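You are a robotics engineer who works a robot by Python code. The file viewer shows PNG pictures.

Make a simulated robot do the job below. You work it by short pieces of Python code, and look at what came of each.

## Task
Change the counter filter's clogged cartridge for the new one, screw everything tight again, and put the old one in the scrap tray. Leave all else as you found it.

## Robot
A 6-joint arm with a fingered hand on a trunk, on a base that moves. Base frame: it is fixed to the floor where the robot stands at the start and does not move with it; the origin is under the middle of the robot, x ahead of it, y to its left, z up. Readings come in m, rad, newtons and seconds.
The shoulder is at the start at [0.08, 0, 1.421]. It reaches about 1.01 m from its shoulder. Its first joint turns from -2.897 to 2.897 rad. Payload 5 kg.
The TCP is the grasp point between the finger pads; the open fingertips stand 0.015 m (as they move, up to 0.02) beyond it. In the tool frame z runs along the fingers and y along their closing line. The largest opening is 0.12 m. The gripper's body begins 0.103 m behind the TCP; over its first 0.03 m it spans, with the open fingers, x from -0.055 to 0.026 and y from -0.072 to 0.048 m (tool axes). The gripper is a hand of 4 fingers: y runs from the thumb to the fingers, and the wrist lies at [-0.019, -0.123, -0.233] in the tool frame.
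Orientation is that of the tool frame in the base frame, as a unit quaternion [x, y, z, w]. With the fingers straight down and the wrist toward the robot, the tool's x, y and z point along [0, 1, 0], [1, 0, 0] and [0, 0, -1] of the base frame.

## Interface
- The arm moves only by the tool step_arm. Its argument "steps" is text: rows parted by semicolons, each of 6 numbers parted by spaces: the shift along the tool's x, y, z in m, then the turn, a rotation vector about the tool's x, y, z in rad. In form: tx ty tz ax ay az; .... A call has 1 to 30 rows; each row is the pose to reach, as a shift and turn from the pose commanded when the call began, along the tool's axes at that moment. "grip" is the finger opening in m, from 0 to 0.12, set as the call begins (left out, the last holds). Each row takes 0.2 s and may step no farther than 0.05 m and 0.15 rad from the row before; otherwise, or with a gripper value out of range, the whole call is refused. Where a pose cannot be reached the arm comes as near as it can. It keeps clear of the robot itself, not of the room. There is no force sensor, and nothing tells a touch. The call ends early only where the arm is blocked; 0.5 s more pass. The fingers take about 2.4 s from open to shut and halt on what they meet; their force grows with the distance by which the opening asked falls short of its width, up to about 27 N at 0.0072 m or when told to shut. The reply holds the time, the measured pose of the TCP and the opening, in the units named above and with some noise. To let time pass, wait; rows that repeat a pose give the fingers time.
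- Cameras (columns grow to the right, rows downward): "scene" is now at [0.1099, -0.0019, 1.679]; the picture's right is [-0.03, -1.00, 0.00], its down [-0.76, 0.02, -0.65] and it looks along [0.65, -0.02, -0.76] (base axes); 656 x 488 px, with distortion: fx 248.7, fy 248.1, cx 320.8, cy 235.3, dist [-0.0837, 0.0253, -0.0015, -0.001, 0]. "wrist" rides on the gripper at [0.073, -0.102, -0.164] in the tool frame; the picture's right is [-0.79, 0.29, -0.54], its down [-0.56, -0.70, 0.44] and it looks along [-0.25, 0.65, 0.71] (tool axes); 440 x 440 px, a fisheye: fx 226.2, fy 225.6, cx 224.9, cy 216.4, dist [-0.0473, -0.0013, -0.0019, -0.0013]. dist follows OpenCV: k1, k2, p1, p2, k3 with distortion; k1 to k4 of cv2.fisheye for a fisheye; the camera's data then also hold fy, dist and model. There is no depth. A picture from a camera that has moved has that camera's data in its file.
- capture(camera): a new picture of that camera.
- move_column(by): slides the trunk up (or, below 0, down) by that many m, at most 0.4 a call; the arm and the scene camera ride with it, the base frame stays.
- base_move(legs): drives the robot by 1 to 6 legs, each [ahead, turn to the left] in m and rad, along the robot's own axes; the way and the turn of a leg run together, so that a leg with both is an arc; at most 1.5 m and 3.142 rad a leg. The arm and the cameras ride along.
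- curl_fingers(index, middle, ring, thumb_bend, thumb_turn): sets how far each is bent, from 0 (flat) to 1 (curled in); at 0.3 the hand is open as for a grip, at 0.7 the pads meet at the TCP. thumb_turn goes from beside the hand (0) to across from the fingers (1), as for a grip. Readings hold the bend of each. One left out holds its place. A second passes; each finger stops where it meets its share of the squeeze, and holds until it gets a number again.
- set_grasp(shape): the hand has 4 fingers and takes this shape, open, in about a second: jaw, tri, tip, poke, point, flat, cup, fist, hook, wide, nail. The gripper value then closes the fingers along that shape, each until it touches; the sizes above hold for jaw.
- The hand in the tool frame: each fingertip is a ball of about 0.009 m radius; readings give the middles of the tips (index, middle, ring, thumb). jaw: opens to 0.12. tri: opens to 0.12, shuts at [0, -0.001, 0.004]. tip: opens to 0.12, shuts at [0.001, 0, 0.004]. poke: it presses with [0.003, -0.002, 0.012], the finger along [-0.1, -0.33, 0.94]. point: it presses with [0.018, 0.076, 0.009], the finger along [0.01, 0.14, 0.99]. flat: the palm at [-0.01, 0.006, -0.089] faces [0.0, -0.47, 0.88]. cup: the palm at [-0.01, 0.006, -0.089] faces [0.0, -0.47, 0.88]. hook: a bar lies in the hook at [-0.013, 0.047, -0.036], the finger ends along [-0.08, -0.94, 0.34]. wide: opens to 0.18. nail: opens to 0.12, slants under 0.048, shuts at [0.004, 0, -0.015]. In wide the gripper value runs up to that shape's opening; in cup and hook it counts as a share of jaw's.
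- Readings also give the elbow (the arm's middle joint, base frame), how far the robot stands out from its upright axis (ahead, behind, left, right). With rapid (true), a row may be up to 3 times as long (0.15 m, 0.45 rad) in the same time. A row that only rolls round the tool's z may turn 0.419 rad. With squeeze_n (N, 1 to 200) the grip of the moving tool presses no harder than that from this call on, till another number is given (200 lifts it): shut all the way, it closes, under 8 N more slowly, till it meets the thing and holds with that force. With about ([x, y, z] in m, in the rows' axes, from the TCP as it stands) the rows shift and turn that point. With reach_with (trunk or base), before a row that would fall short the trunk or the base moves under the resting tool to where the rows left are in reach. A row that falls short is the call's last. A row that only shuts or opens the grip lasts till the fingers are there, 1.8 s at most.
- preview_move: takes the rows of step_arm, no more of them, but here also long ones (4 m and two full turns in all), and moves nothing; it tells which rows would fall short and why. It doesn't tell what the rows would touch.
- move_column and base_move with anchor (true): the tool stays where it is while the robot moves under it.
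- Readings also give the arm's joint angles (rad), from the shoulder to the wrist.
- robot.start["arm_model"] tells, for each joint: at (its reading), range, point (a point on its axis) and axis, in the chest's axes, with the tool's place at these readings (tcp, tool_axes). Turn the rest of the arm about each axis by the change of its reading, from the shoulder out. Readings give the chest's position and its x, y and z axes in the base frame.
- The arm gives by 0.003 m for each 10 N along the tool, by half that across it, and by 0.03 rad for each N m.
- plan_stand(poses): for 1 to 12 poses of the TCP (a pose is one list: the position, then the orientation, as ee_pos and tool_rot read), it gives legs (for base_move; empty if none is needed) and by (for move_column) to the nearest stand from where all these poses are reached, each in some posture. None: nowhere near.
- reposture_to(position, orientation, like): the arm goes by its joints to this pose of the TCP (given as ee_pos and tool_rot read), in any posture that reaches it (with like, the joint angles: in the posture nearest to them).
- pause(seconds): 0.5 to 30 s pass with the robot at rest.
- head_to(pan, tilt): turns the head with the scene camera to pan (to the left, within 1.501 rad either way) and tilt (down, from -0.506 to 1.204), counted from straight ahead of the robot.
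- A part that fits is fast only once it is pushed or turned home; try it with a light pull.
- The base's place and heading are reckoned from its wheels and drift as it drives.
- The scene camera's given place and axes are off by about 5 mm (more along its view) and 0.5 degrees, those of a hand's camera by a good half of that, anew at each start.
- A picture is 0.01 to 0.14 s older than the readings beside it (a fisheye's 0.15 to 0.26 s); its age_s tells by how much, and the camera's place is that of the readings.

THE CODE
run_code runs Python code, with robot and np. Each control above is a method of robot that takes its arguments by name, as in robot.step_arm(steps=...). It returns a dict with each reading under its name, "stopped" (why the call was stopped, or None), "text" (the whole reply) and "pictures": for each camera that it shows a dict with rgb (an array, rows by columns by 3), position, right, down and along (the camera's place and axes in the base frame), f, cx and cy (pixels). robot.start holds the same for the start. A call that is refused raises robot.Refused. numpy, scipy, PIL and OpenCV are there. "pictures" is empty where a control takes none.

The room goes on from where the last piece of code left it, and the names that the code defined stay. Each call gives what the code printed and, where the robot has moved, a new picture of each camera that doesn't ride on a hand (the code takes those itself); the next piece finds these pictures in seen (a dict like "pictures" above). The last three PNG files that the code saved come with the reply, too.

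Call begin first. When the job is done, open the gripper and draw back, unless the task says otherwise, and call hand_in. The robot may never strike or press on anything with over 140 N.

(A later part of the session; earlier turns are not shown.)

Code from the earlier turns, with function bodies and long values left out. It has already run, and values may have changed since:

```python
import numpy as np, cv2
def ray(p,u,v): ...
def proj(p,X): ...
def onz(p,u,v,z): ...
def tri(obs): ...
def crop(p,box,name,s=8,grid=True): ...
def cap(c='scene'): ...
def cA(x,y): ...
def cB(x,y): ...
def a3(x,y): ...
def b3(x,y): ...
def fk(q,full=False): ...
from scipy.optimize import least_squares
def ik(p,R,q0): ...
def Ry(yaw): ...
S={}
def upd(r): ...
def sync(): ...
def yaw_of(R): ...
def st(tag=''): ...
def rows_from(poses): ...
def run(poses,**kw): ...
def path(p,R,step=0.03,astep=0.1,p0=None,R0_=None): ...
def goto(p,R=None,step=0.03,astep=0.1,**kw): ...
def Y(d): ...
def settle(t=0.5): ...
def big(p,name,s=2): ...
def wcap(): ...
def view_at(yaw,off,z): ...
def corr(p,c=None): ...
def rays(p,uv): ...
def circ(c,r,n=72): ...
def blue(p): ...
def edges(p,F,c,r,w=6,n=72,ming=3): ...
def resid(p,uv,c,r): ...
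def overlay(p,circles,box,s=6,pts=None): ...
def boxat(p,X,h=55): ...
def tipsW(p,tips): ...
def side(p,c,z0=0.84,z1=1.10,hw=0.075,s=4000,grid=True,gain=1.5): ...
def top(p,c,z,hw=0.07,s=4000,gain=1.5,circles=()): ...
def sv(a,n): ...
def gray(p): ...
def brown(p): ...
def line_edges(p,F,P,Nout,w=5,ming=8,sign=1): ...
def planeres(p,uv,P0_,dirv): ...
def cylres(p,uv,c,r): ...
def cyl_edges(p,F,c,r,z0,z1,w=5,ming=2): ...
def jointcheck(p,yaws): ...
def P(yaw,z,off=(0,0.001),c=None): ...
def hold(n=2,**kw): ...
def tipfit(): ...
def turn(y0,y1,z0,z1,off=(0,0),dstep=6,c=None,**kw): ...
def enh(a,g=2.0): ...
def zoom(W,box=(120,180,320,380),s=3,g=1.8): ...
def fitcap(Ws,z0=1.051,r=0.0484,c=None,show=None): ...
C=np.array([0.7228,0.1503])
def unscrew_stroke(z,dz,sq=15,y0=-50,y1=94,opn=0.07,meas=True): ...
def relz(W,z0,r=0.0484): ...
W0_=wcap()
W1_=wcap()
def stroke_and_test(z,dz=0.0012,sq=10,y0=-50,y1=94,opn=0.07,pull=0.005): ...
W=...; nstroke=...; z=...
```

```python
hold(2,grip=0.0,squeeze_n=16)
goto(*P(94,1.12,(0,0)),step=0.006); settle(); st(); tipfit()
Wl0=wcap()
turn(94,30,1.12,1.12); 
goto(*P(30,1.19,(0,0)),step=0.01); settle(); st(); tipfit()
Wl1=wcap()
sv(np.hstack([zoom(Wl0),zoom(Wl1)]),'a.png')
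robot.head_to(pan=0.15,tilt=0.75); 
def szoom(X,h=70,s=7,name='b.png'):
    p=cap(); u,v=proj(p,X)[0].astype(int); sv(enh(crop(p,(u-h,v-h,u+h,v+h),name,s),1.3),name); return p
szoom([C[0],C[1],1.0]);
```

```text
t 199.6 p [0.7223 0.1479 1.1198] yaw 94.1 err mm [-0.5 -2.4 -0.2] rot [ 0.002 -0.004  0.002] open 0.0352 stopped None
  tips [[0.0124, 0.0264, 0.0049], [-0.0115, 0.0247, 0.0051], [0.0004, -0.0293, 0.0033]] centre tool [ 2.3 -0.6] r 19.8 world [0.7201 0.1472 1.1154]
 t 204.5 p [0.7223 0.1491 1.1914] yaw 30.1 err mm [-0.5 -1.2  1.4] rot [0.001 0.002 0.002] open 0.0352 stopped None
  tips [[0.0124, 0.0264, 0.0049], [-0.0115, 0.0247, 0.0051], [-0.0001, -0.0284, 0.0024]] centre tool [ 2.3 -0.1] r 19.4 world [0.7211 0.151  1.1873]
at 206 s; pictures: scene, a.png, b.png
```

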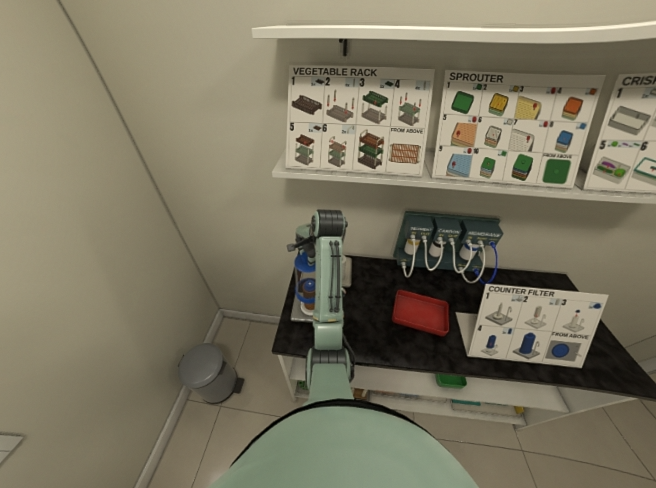

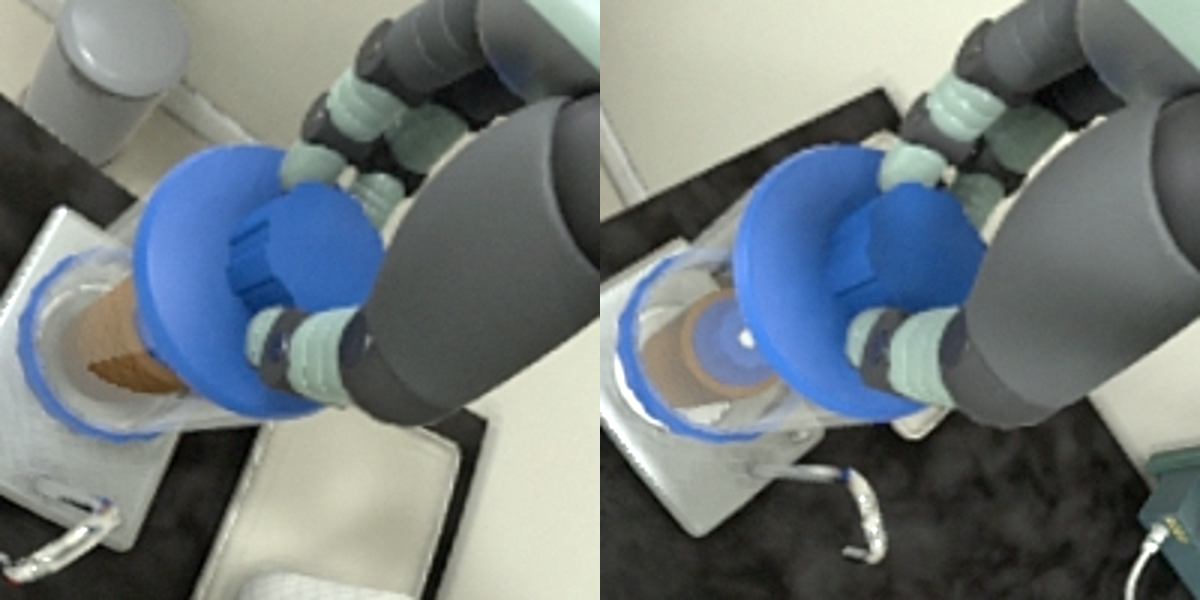

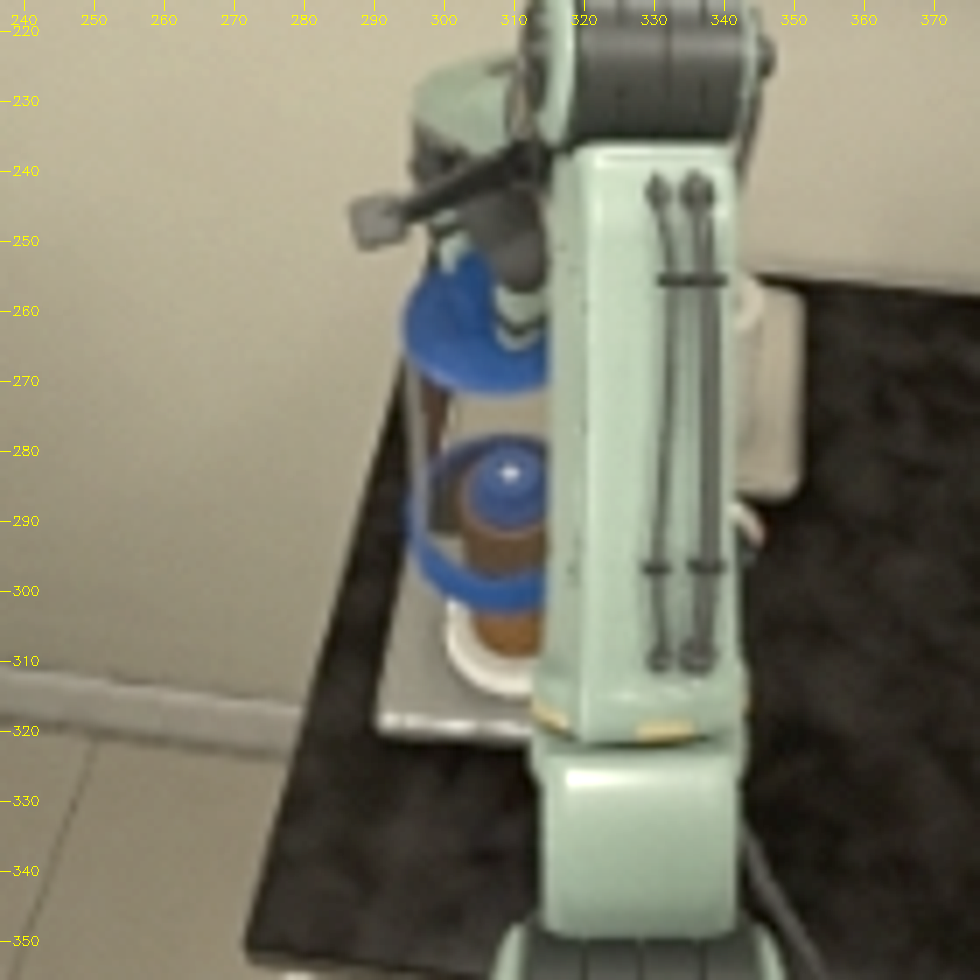

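```python
def chk(poses):
    ch=np.array(S['r']['chest position']); q=np.array(S['r']['joint angles']); worst=0; mq=0
    for p,R in poses:
        q,e=ik(np.array(p)-ch,R,q); worst=max(worst,e); mq=max(mq,abs(q[5]))
    print('  ik worst',round(worst,4),'max j6',round(mq,3),'last',np.round(q,2)); return worst<1e-3
H=np.array([0.745,-0.09])
p1=path(*P(18,1.275,(0,0)),step=0.012); assert chk(p1)
run(p1); settle(); st(); Wl2=wcap()
sv(zoom(Wl2,(80,160,320,400)),'a.png'); szoom([C[0],C[1],1.08]);
```

```text
ik worst 0.0 max j6 1.944 last [-0.19  0.65  0.    1.94  0.08 -1.94 -0.07]
 t 208.8 p [0.7232 0.1501 1.2754] yaw 18.1 err mm [ 0.4 -0.2  0.4] rot [-0.    -0.007  0.002] open 0.035 stopped None
at 209 s; pictures: scene, a.png, b.png
```

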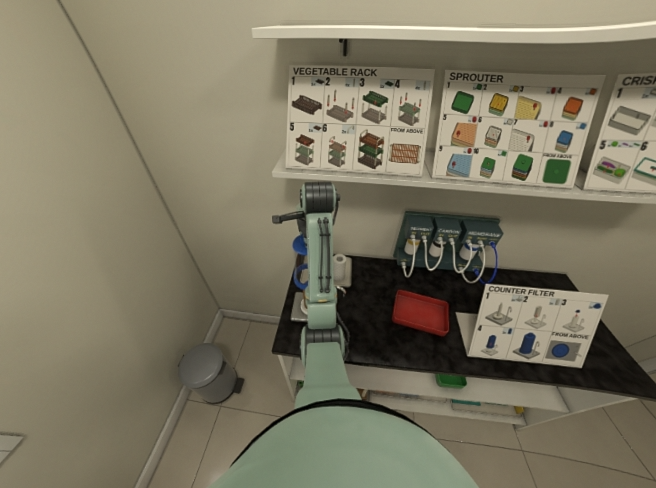

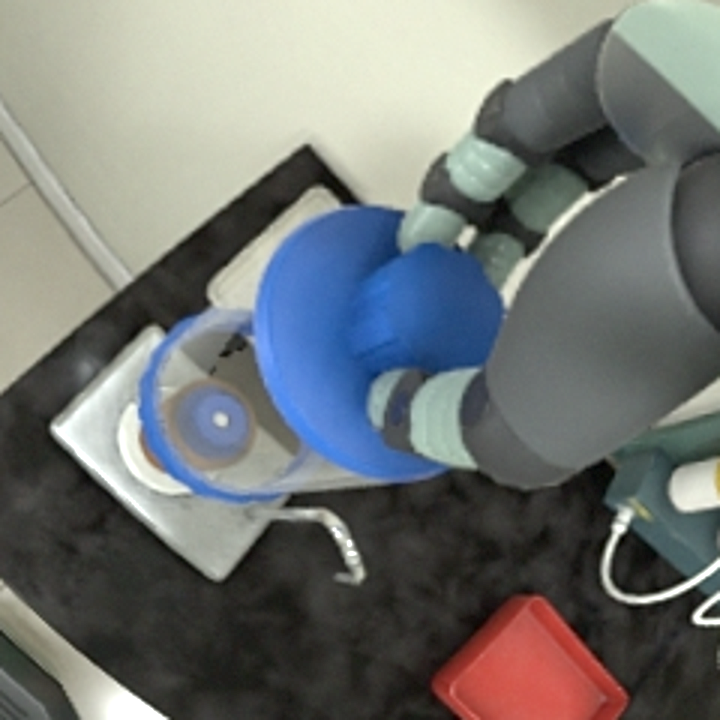

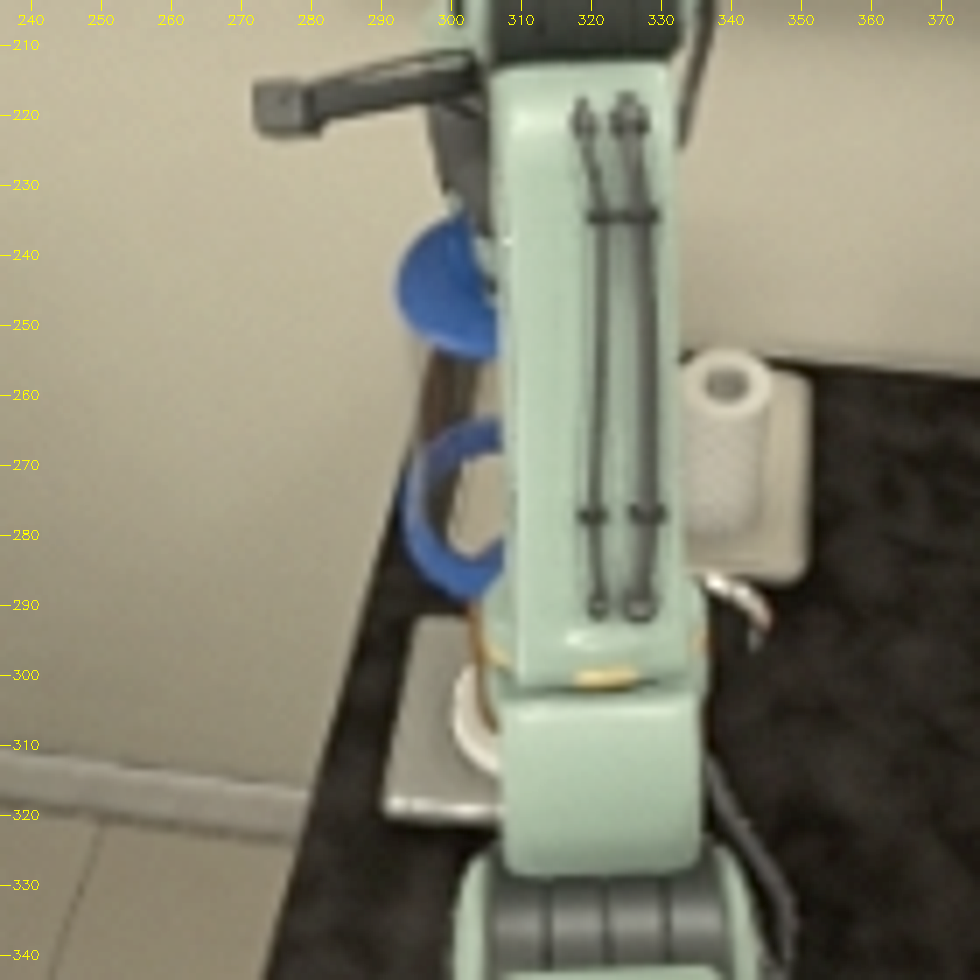

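```python
H=np.array([0.745,-0.09])
p1=path(*P(0,1.275,(0,0),[0.728,-0.09]),step=0.015); assert chk(p1)
run(p1)
goto(*P(20,1.17,(0,0),H),step=0.015)
goto(*P(40,1.08,(0,0),H),step=0.012); settle(); st()
Wl3=wcap()
def descend(z0,z1,yaw,c,off=(0,0),dz=0.002,thr=0.0022,verbose=True):
    z=z0; errs=[]
    while z>z1+1e-6:
        z-=dz; run([P(yaw,z,off,c)]); e=S['p'][2]-z; errs.append((round(z,4),round(e*1000,1)))
        if e>thr:
            settle(); e=S['p'][2]-z; errs.append(('again',round(e*1000,1)))
            if e>thr: break
    if verbose: print(errs)
    return z,S['p'][2]
print(descend(1.08,1.05,40,H)); st(); tipfit()
Wl4=wcap()
sv(np.hstack([zoom(Wl3),zoom(Wl4)]),'a.png'); szoom([H[0],H[1],0.96]);
```

```text
ik worst 0.0 max j6 1.974 last [ 0.23  0.64  0.    1.95  0.15 -1.96 -0.13]
 t 217.5 p [ 0.744  -0.0908  1.0807] yaw 40.1 err mm [-1.  -0.8  0.7] rot [ 0.    -0.004  0.002] open 0.0335 stopped None
[(1.078, np.float64(0.7)), (1.076, np.float64(0.8)), (1.074, np.float64(0.8)), (1.072, np.float64(0.6)), (1.07, np.float64(0.3)), (1.068, np.float64(1.9)), (1.066, np.float64(0.8)), (1.064, np.float64(1.4)), (1.062, np.float64(0.5)), (1.06, np.float64(0.5)), (1.058, np.float64(0.5)), (1.056, np.float64(0.2)), (1.054, np.float64(1.8)), (1.052, np.float64(3.0)), ('again', np.float64(3.0))]
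(1.052, np.float64(1.055))
 t 225.6 p [ 0.7453 -0.0921  1.055 ] yaw 39.9 err mm [ 0.3 -2.1  3. ] rot [ 0.    -0.004 -0.001] open 0.0336 stopped None
  tips [[0.0102, 0.0255, 0.0047], [-0.011, 0.0256, 0.0056], [-0.0003, -0.0298, 0.003]] centre tool [-0.5 -1.1] r 19.7 world [ 0.7448 -0.0932  1.0506]
at 226 s; pictures: scene, a.png, b.png
```

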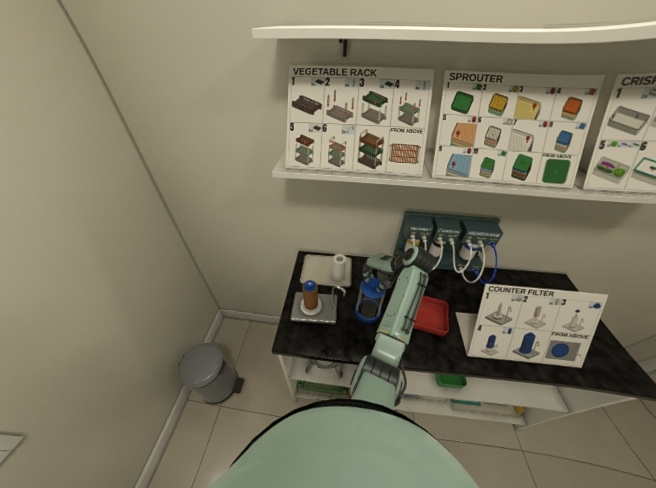

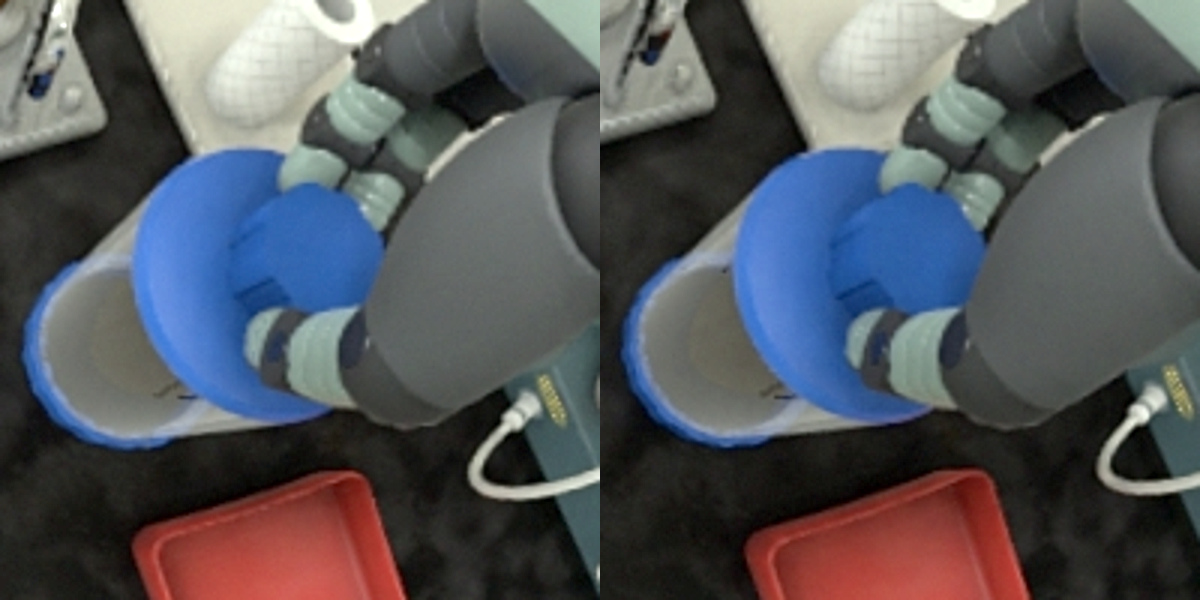

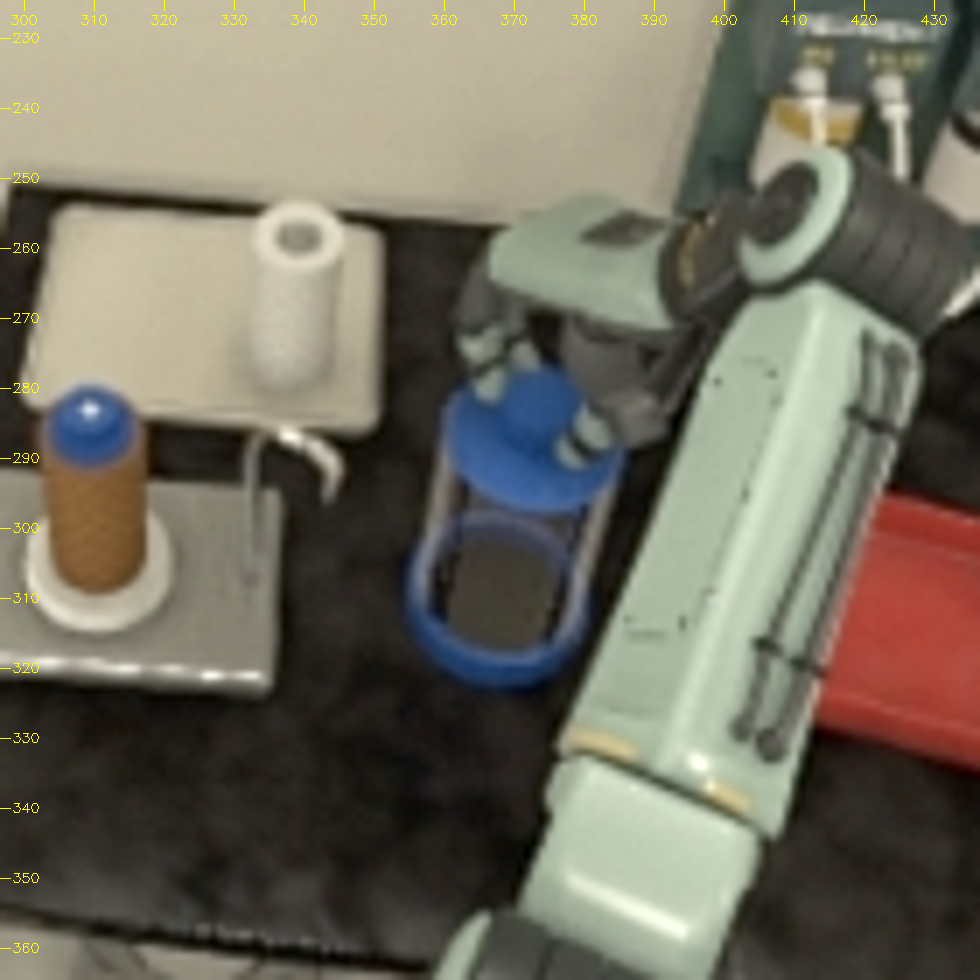

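```python
goto(*P(40,1.0545,(0,0),H))
hold(3,grip=0.07); settle(); Wh0=wcap()
goto(*P(40,1.13,(0,0),H),step=0.015); settle(); Wh1=wcap()
goto([0.62,0.05,1.13],Y(0),grip=0.055)
goto([0.56,0.08,0.97],Y(0)); settle(); st(); Wn0=wcap()
goto([0.60,0.08,1.10],Y(0))
goto(*P(0,1.08,(0.03,0.05)));settle(); st(); Wn1=wcap()
goto(*P(80,1.08,(0.02,0.02)));settle(); st(); Wn2=wcap()
sv(side(corr(Wn0),C,0.85,1.07,0.06,5000),'a.png')
sv(np.hstack([top(corr(Wn1),C,1.038,0.04,7000),top(corr(Wn2),C,1.038,0.04,7000)]),'b.png')
big(Wn0,'c.png')
```

```text
t 235.8 p [0.5602 0.0793 0.9693] yaw 0.2 err mm [ 0.2 -0.7 -0.7] rot [-0.003 -0.006  0.003] open 0.0549 stopped None
 t 239.0 p [0.6707 0.12   1.0792] yaw 0.2 err mm [-2.1 -0.3 -0.8] rot [-0.003 -0.006  0.003] open 0.0549 stopped None
 t 242.7 p [0.7396 0.1278 1.0811] yaw 80.2 err mm [0.6 0.7 1.1] rot [ 0.002 -0.004  0.004] open 0.0549 stopped None
at 243 s; pictures: scene, a.png, b.png, c.png
```

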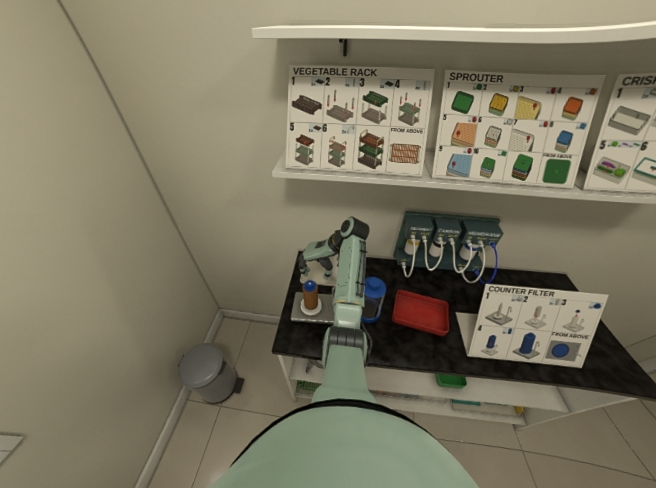

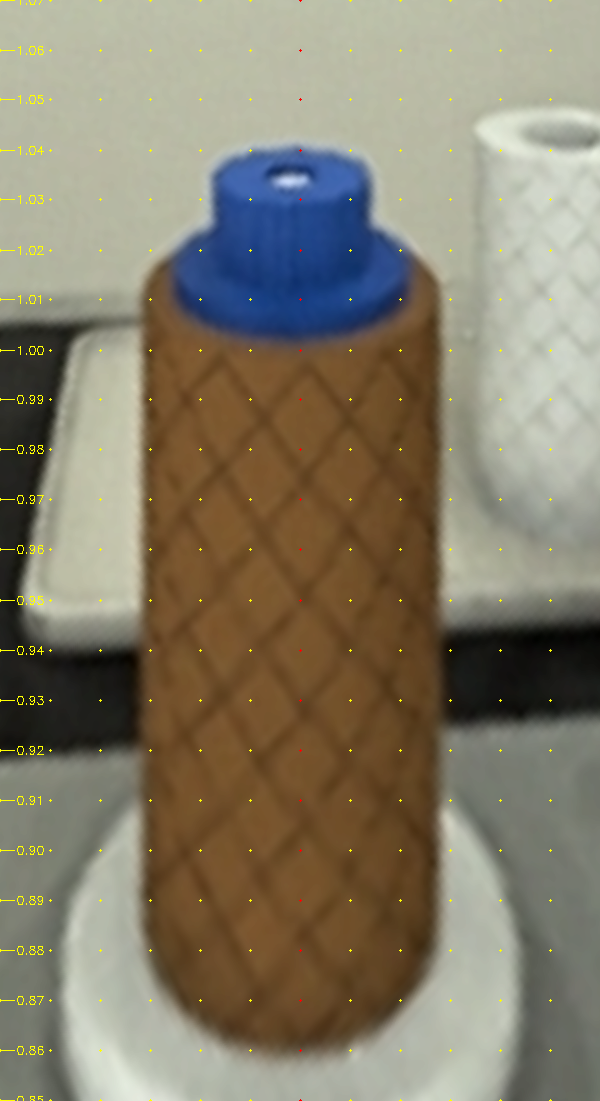

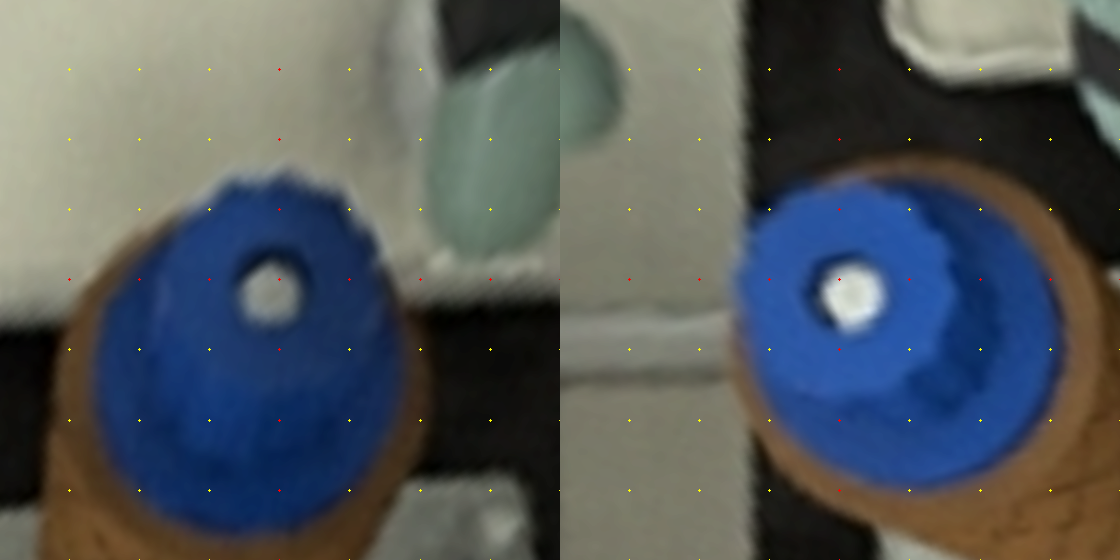

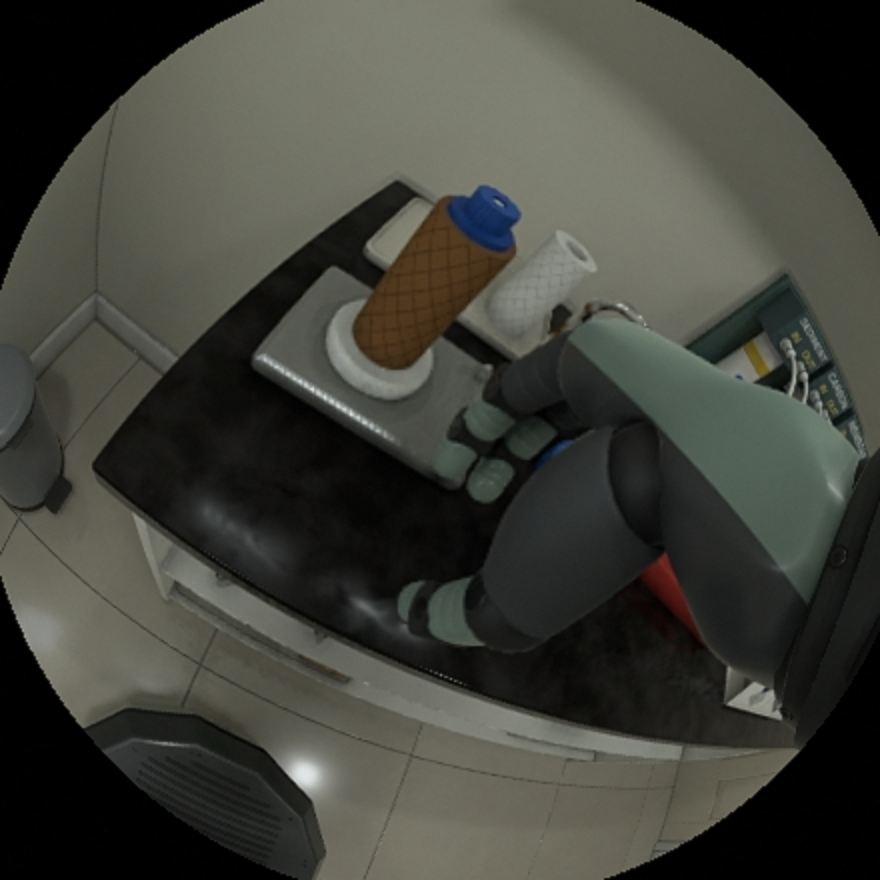

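```python
C=np.array([0.7228,0.1508])
goto(*P(80,1.07,(0,0))); turn(80,-50,1.07,1.07,dstep=8)
goto(*P(-50,1.0335,(0,0)),step=0.01); settle(); st()
Wq0=wcap()
hold(2,grip=0.0,squeeze_n=6); settle(); st(); tipfit()
hold(2,grip=0.0,squeeze_n=200); settle(); st(); tipfit()
B=(180,235,265,315)
ims=[zoom(Wq0,B,5,2.5),zoom(wcap(),B,5,2.5)]
yw=-50
for k in range(4):
    turn(yw,yw+15,1.0335,1.0335,dstep=3); yw+=15; settle(); st(); tipfit()
    ims.append(zoom(wcap(),B,5,2.5))
sv(np.vstack([np.hstack(ims[:3]),np.hstack(ims[3:])]),'a.png')
```

```text
t 249.4 p [0.7225 0.1493 1.0337] yaw -50.0 err mm [-0.3 -1.5  0.2] rot [-0.001 -0.004 -0.   ] open 0.0549 stopped None
 t 251.8 p [0.7234 0.1485 1.0339] yaw -49.9 err mm [ 0.6 -2.3  0.4] rot [-0.003 -0.01   0.002] open 0.0245 stopped None
  tips [[0.0112, 0.0193, 0.005], [-0.0116, 0.0236, 0.0053], [0.0002, -0.0234, 0.0045]] centre tool [-4.2  0.5] r 15.3 world [0.7206 0.1454 1.0289]
 t 253.0 p [0.7236 0.1488 1.0337] yaw -49.9 err mm [ 0.8 -2.   0.2] rot [-0.01  -0.012  0.002] open 0.0234 stopped None
  tips [[0.0113, 0.02, 0.0049], [-0.0119, 0.0241, 0.0051], [0.0003, -0.0212, 0.0034]] centre tool [-3.8  2. ] r 14.5 world [0.722  0.1448 1.0293]
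 t 254.9 p [0.7235 0.1489 1.0339] yaw -35.0 err mm [ 0.7 -1.9  0.4] rot [-0.006 -0.014  0.   ] open 0.0233 stopped None
  tips [[0.0113, 0.02, 0.0049], [-0.0119, 0.0241, 0.0051], [0.0008, -0.0223, 0.0029]] centre tool [-4.   1.3] r 15.1 world [0.7224 0.1449 1.0296]
 t 256.7 p [0.7241 0.1505 1.0349] yaw -20.1 err mm [ 1.3 -0.3  1.4] rot [-0.006 -0.016 -0.002] open 0.023 stopped None
  tips [[0.0113, 0.02, 0.0049], [-0.0119, 0.0241, 0.0051], [0.0001, -0.0227, 0.0036]] centre tool [-4.   1.2] r 15.2 world [0.7239 0.1463 1.0304]
 t 258.6 p [0.724  0.1509 1.0351] yaw -4.9 err mm [1.2 0.1 1.6] rot [-0.    -0.011  0.001] open 0.023 stopped None
  tips [[0.0113, 0.02, 0.0049], [-0.0119, 0.0241, 0.0051], [-0.0008, -0.0217, 0.0025]] centre tool [-3.9  1.8] r 14.7 world [0.7255 0.1469 1.031 ]
 t 260.4 p [0.7238 0.1509 1.0351] yaw 10.0 err mm [1.  0.1 1.6] rot [-0.001 -0.017 -0.   ] open 0.023 stopped None
  tips [[0.0113, 0.02, 0.0049], [-0.0119, 0.0241, 0.0051], [-0.0008, -0.0217, 0.0025]] centre tool [-3.9  1.8] r 14.7 world [0.7263 0.1474 1.031 ]
at 260 s; pictures: scene, a.png
```

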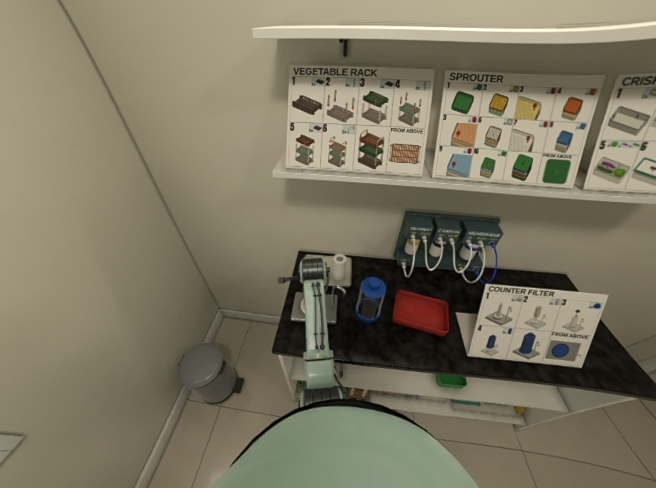

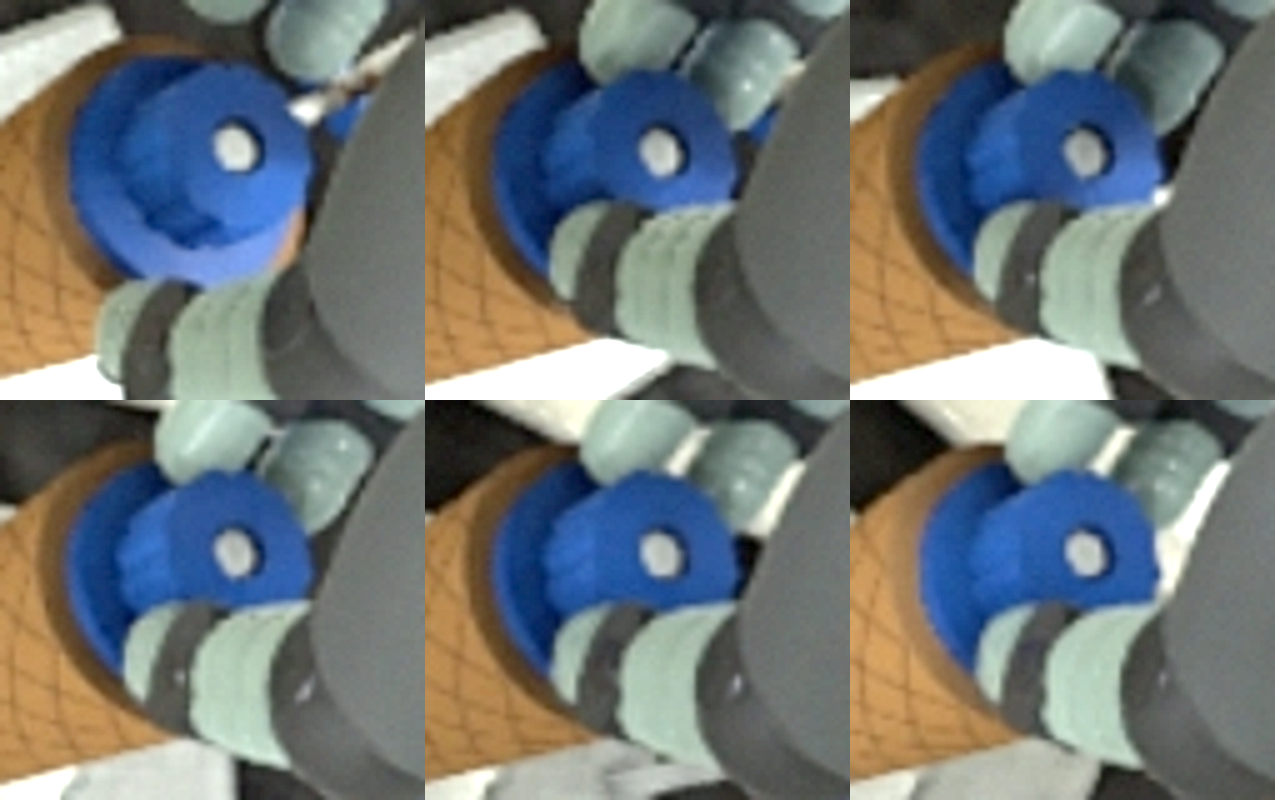

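```python
turn(10,94,1.0342,1.035); settle(); st(); tipfit()
Wg=wcap()
hold(2,grip=0.055); settle(); Wx=wcap()
turn(94,-50,1.036,1.036,dstep=8); settle(); st(); Wy=wcap()
hold(2,grip=0.0,squeeze_n=12); settle(); st(); tipfit(); Wz=wcap()
sv(np.hstack([zoom(w,B,5,2.5) for w in (Wg,Wx,Wy,Wz)]),'a.png')
```

```text
t 264.2 p [0.7221 0.1488 1.0345] yaw 94.2 err mm [-0.7 -2.  -0.5] rot [0.002 0.    0.004] open 0.0215 stopped None
  tips [[0.0133, 0.0199, 0.0045], [-0.0112, 0.0191, 0.0044], [0.0018, -0.0207, 0.0028]] centre tool [1.6 1.3] r 13.0 world [0.7204 0.15   1.0306]
 t 270.9 p [0.7229 0.15   1.0367] yaw -49.9 err mm [ 0.1 -0.8  0.7] rot [-0.002 -0.007  0.002] open 0.0544 stopped None
 t 273.3 p [0.7234 0.1499 1.037 ] yaw -49.9 err mm [ 0.6 -0.9  1. ] rot [-0.002 -0.007  0.002] open 0.0181 stopped None
  tips [[0.0111, 0.0171, 0.0064], [-0.0115, 0.0194, 0.0048], [0.0002, -0.0226, 0.0041]] centre tool [-2.1 -0.6] r 13.1 world [0.7214 0.149  1.0319]
at 273 s; pictures: scene, a.png
```

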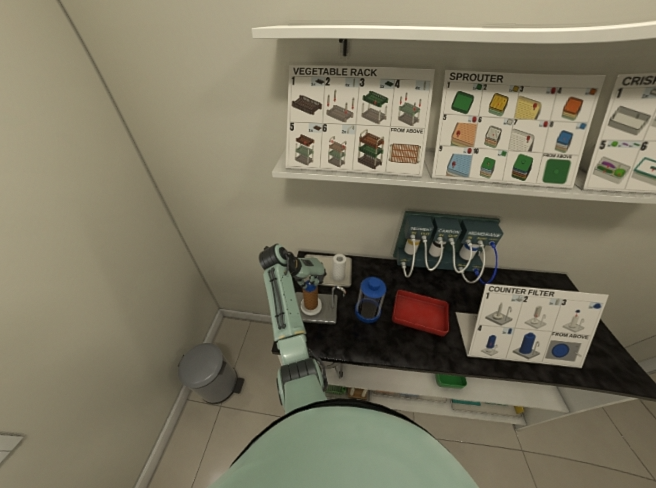

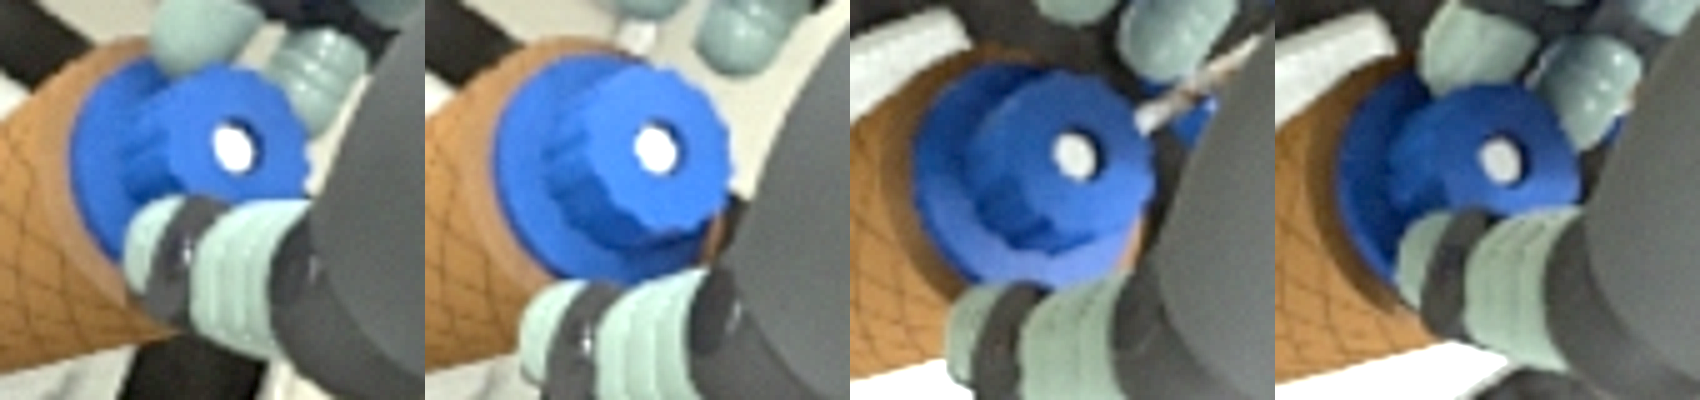

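```python
def fitflange(Ws,z0=1.016,r=0.0237,c=None):
    c=C if c is None else c
    x=np.array([c[0],c[1],z0]); cv_=[corr(W) for W in Ws]
    for it in range(3):
        E=[]
        for v in cv_:
            e=edges(v,blue(v),x,r,w=5 if it==0 else 3,n=60,ming=4)
            cc=proj(v,x)[0]
            e=np.array([q for q in e if q[0]<cc[0]-6 and q[1]<284]); E.append(e)
        s=least_squares(lambda x:np.r_[np.concatenate([resid(v,e,x,r) for v,e in zip(cv_,E)])*1000,(x[:2]-c)*1000*0.7],x,loss='soft_l1',f_scale=0.4); x=s.x
    print('  flange',np.round(x,4),'res',round(np.median(abs(s.fun)),2),[len(e) for e in E])
    return x
fitflange([Wq0],1.012); fitflange([Wy],1.012); fitflange([Wx,Wy],1.012)
hold(2,grip=0.055)
z=1.035; nn=1; ims=[]
for k in range(2):
    Wg,Wx,Wy=unscrew_stroke(z,0.0008,sq=14,opn=0.055); z+=0.0008; nn+=1
    fitflange([Wx,Wy],1.013); ims+= [zoom(Wx,B,5,2.5),zoom(Wy,B,5,2.5)]
sv(np.hstack(ims),'a.png')
```

```text
flange [0.7241 0.1523 1.019 ] res 0.35 [20]
  flange [0.7246 0.1516 1.0171] res 0.24 [20]
  flange [0.7244 0.1505 1.0148] res 0.2 [19, 19]
  tips [[0.0106, 0.0192, 0.0049], [-0.0112, 0.0213, 0.0035], [0.0001, -0.0213, 0.0031]] centre tool [-2.2  0.9] r 13.3 world [0.7201 0.1483 1.0315]
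end t 283.3 p [0.7223 0.1489 1.0356] yaw 94.2 err mm [-0.5 -1.9 -0.2] rot [ 0.    -0.004  0.004] open 0.0218 stopped None
  tips [[0.0106, 0.0192, 0.0049], [-0.012, 0.0202, 0.0044], [0.0001, -0.0219, 0.0039]] centre tool [-1.6  0.4] r 13.4 world [0.7238 0.1494 1.0312]
  flange [0.7233 0.1506 1.0142] res 0.3 [19, 19]
  tips [[0.0111, 0.0185, 0.0048], [-0.011, 0.0182, 0.005], [0.0005, -0.0228, 0.0029]] centre tool [ 0.3 -0.7] r 13.1 world [0.7237 0.15   1.032 ]
end t 298.6 p [0.7219 0.1505 1.037 ] yaw 94.0 err mm [-0.9 -0.3  0.4] rot [-0.002 -0.006  0.   ] open 0.0216 stopped None
  tips [[0.0124, 0.0176, 0.0036], [-0.0114, 0.0169, 0.0052], [0.0005, -0.0228, 0.0029]] centre tool [ 1. -1.] r 12.8 world [0.721  0.1494 1.0331]
  flange [0.7228 0.151  1.0145] res 0.41 [20, 18]
at 305 s; pictures: scene, a.png
```

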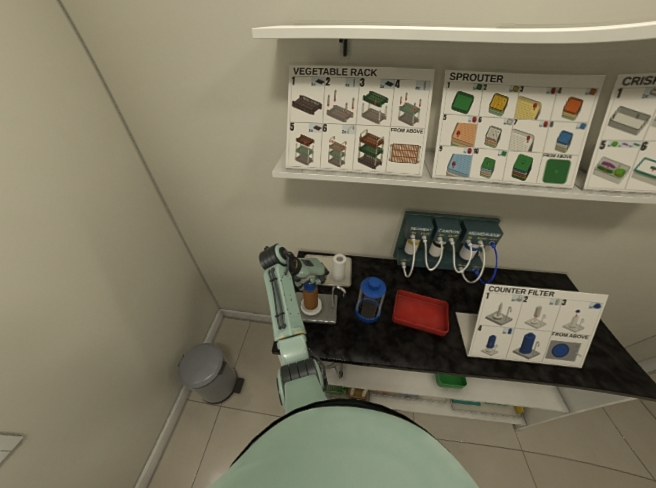

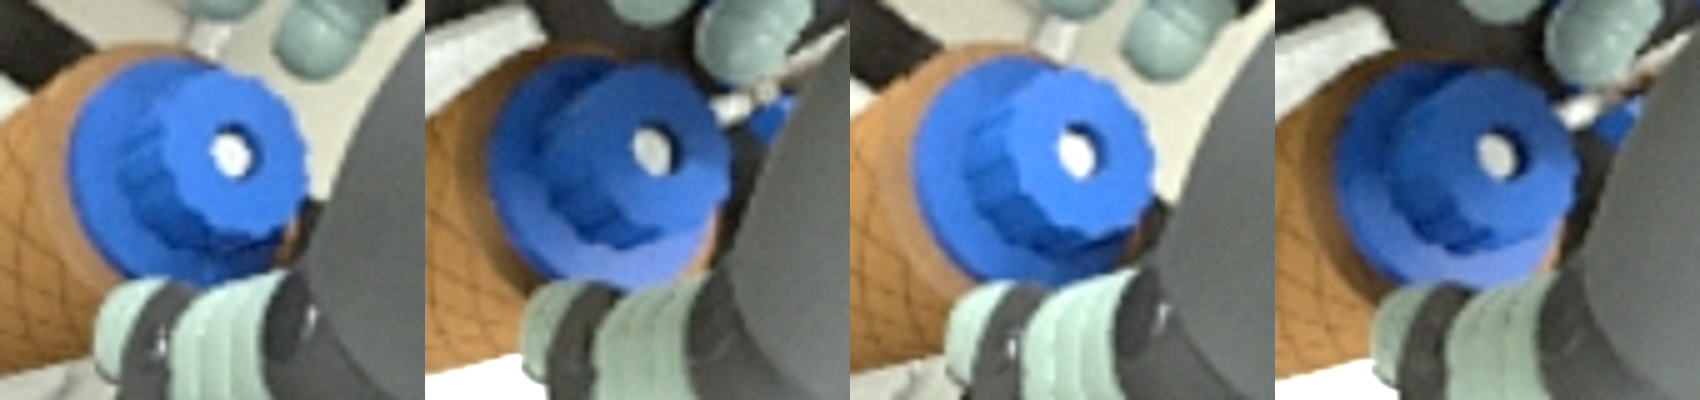

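```python
z=1.0355; ims=[]
for k in range(3):
    free=stroke_and_test(z,dz=0.0006,sq=14,opn=0.055,pull=0.004); nn+=1; z+=0.0006
    W=wcap(); ims.append(zoom(W,B,5,2.5))
    if free: break
print(nn,z); sv(np.hstack(ims),'a.png')
```

```text
tips [[0.0102, 0.0198, 0.0048], [-0.0103, 0.0197, 0.0032], [0.0002, -0.0232, 0.0031]] centre tool [ 0.  -0.5] r 13.7 world [0.7218 0.1496 1.0331]
end t 314.1 p [0.7224 0.1499 1.0372] yaw 93.8 err mm [-0.4 -0.9  1.1] rot [ 0.006 -0.004 -0.004] open 0.0235 stopped None
pull t 315.4 p [0.7224 0.1496 1.0383] yaw 93.8 err mm [-0.4 -1.2 -1.8] rot [ 0.006 -0.002 -0.004] open 0.0235 stopped None
  rise on pull mm 1.1 free? False
  tips [[0.0118, 0.0205, 0.0049], [-0.0129, 0.0201, 0.0028], [0.0006, -0.0233, 0.0033]] centre tool [-0.2  0.2] r 14.6 world [0.7224 0.1501 1.0329]
end t 329.7 p [0.7215 0.1489 1.0377] yaw 93.9 err mm [-1.3 -1.9  1. ] rot [ 0.     0.    -0.002] open 0.0229 stopped None
pull t 331.2 p [0.7232 0.1499 1.0384] yaw 93.9 err mm [ 0.4 -0.9 -2.3] rot [-0.     0.002 -0.002] open 0.0211 stopped None
  rise on pull mm 0.7 free? False
  tips [[0.011, 0.0193, 0.0046], [-0.0111, 0.0234, 0.0053], [0.0005, -0.0247, 0.003]] centre tool [-4.1 -0.4] r 15.8 world [0.7194 0.1468 1.0322]
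end t 347.0 p [0.7223 0.1506 1.0384] yaw 94.1 err mm [-0.5 -0.2  1.1] rot [ 0.002 -0.004  0.002] open 0.0254 stopped None
pull t 348.6 p [0.7229 0.1494 1.0382] yaw 94.1 err mm [ 0.1 -1.4 -3.1] rot [ 0.002 -0.002  0.002] open 0.0238 stopped None
  rise on pull mm -0.2 free? False
6 1.0372999999999999
at 349 s; pictures: scene, a.png
```

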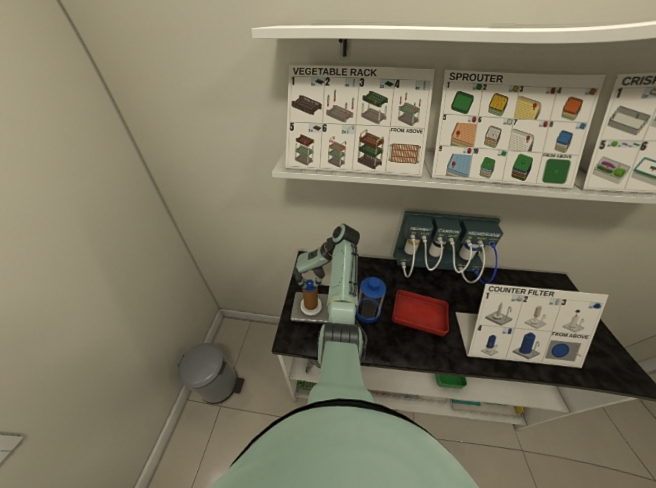

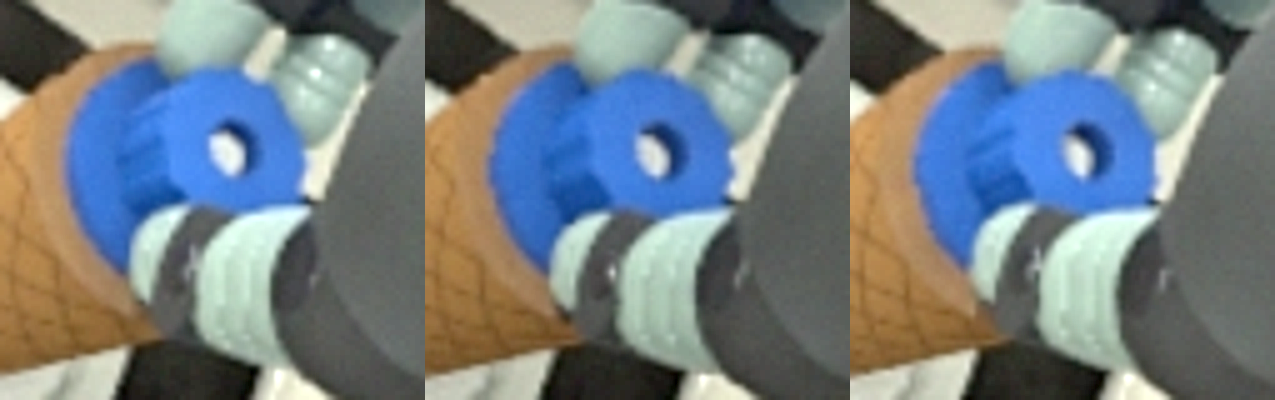

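```python
z=1.0388; ims=[]
for k in range(3):
    free=stroke_and_test(z,dz=0.0008,sq=14,opn=0.055,pull=0.0045); nn+=1; z+=0.0008
    W=wcap(); ims.append(zoom(W,B,5,2.5))
    if free: break
print(nn,z); sv(np.hstack(ims),'a.png')
```

```text
tips [[0.0111, 0.0187, 0.0048], [-0.0119, 0.0201, 0.0054], [-0.0002, -0.0223, 0.0034]] centre tool [-1.6  0.1] r 13.5 world [0.722  0.1492 1.0344]
end t 362.9 p [0.7229 0.149  1.0397] yaw 93.9 err mm [ 0.1 -1.8  0.1] rot [ 0.004 -0.006 -0.002] open 0.022 stopped None
pull t 364.2 p [0.7223 0.1494 1.0401] yaw 93.9 err mm [-0.5 -1.4 -4. ] rot [ 0.004 -0.002 -0.002] open 0.021 stopped None
  rise on pull mm 0.4 free? False
  tips [[0.0108, 0.0194, 0.0054], [-0.0113, 0.0197, 0.0038], [0.0003, -0.0221, 0.0031]] centre tool [-0.5  0.2] r 13.3 world [0.7207 0.1504 1.0359]
end t 378.4 p [0.7229 0.1499 1.0393] yaw 94.0 err mm [ 0.1 -0.9 -1.1] rot [-0.002 -0.     0.   ] open 0.023 stopped None
pull t 379.8 p [0.7221 0.1497 1.0427] yaw 94.0 err mm [-0.7 -1.1 -2.2] rot [-0.002  0.002  0.   ] open 0.0196 stopped None
  rise on pull mm 3.4 free? True
8 1.0403999999999998
at 380 s; pictures: scene, a.png
```

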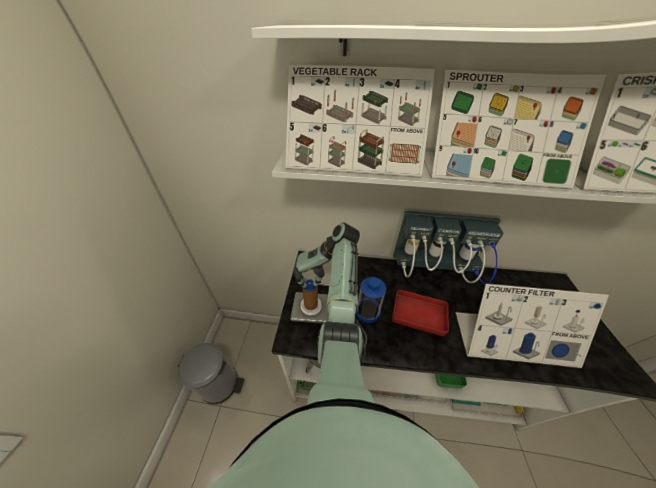

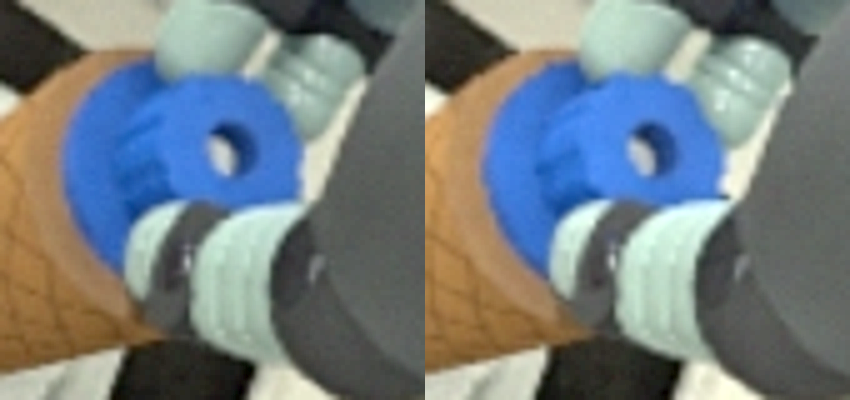

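```python
goto(*P(94,1.0404,(0,0)))
def stroke_and_test(z,dz=0.0012,sq=10,y0=-50,y1=94,opn=0.07,pull=0.005):
    hold(2,grip=opn)
    turn(yaw_of(S['cR']),y0,z,z,dstep=8)
    hold(2,grip=0.0,squeeze_n=sq); tipfit()
    turn(y0,y1,z,z+dz); settle(); st('end'); za=S['p'][2]
    goto(*P(y1,z+dz+pull,(0,0)),step=0.002); es=[]
    for i in range(3): hold(1); es.append(S['p'][2]-S['cp'][2])
    st('pull'); free=np.mean(es)>-0.0012
    print('  lag mm',np.round(np.array(es)*1000,1),'free?',free)
    S['Wp']=wcap()
    if not free: goto(*P(y1,z+dz,(0,0)))
    return free
z=1.0404; ims=[]
for k in range(3):
    free=stroke_and_test(z,dz=0.0007,sq=14,opn=0.055,pull=0.0045); nn+=1; z+=0.0007
    ims.append(zoom(S['Wp'],B,5,2.5))
    if free: break
print(nn,z); sv(np.hstack(ims),'a.png')
```

```text
tips [[0.0122, 0.0196, 0.0051], [-0.012, 0.0176, 0.0034], [-0.0003, -0.0227, 0.0031]] centre tool [ 1.7 -0.3] r 13.5 world [0.7242 0.1508 1.0371]
end t 393.8 p [0.7227 0.15   1.0421] yaw 93.8 err mm [-0.1 -0.8  1. ] rot [-0.002 -0.006 -0.004] open 0.0204 stopped None
pull t 395.5 p [0.7227 0.1496 1.042 ] yaw 93.9 err mm [-0.1 -1.2 -3.6] rot [ 0.    -0.006 -0.002] open 0.02 stopped None
  lag mm [-3.6 -3.6 -3.6] free? False
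  tips [[0.0127, 0.0196, 0.0045], [-0.0103, 0.0171, 0.0036], [0.0002, -0.0236, 0.0031]] centre tool [ 3.3 -1.1] r 13.7 world [0.7251 0.1535 1.0388]
end t 409.9 p [0.7235 0.1511 1.0433] yaw 93.9 err mm [0.7 0.3 1.5] rot [-0.004 -0.004 -0.002] open 0.0208 stopped None
pull t 411.8 p [0.723  0.1506 1.0428] yaw 93.8 err mm [ 0.2 -0.2 -3.5] rot [-0.006 -0.002 -0.004] open 0.0199 stopped None
  lag mm [-3.6 -3.5 -3.5] free? False
  tips [[0.0119, 0.0178, 0.0046], [-0.0122, 0.0184, 0.0046], [0.0008, -0.023, 0.0033]] centre tool [-0.6 -0.7] r 13.3 world [0.7215 0.1504 1.0363]
end t 425.9 p [0.7237 0.1498 1.042 ] yaw 94.0 err mm [ 0.9 -1.  -0.5] rot [ 0.    -0.002  0.   ] open 0.0208 stopped None
pull t 427.8 p [0.7225 0.1505 1.0469] yaw 94.0 err mm [-0.3 -0.3 -0.1] rot [ 0.    -0.002  0.   ] open 0.0208 stopped None
  lag mm [ 0.  -0.1 -0.1] free? True
11 1.0424999999999998
at 428 s; pictures: scene, a.png
```

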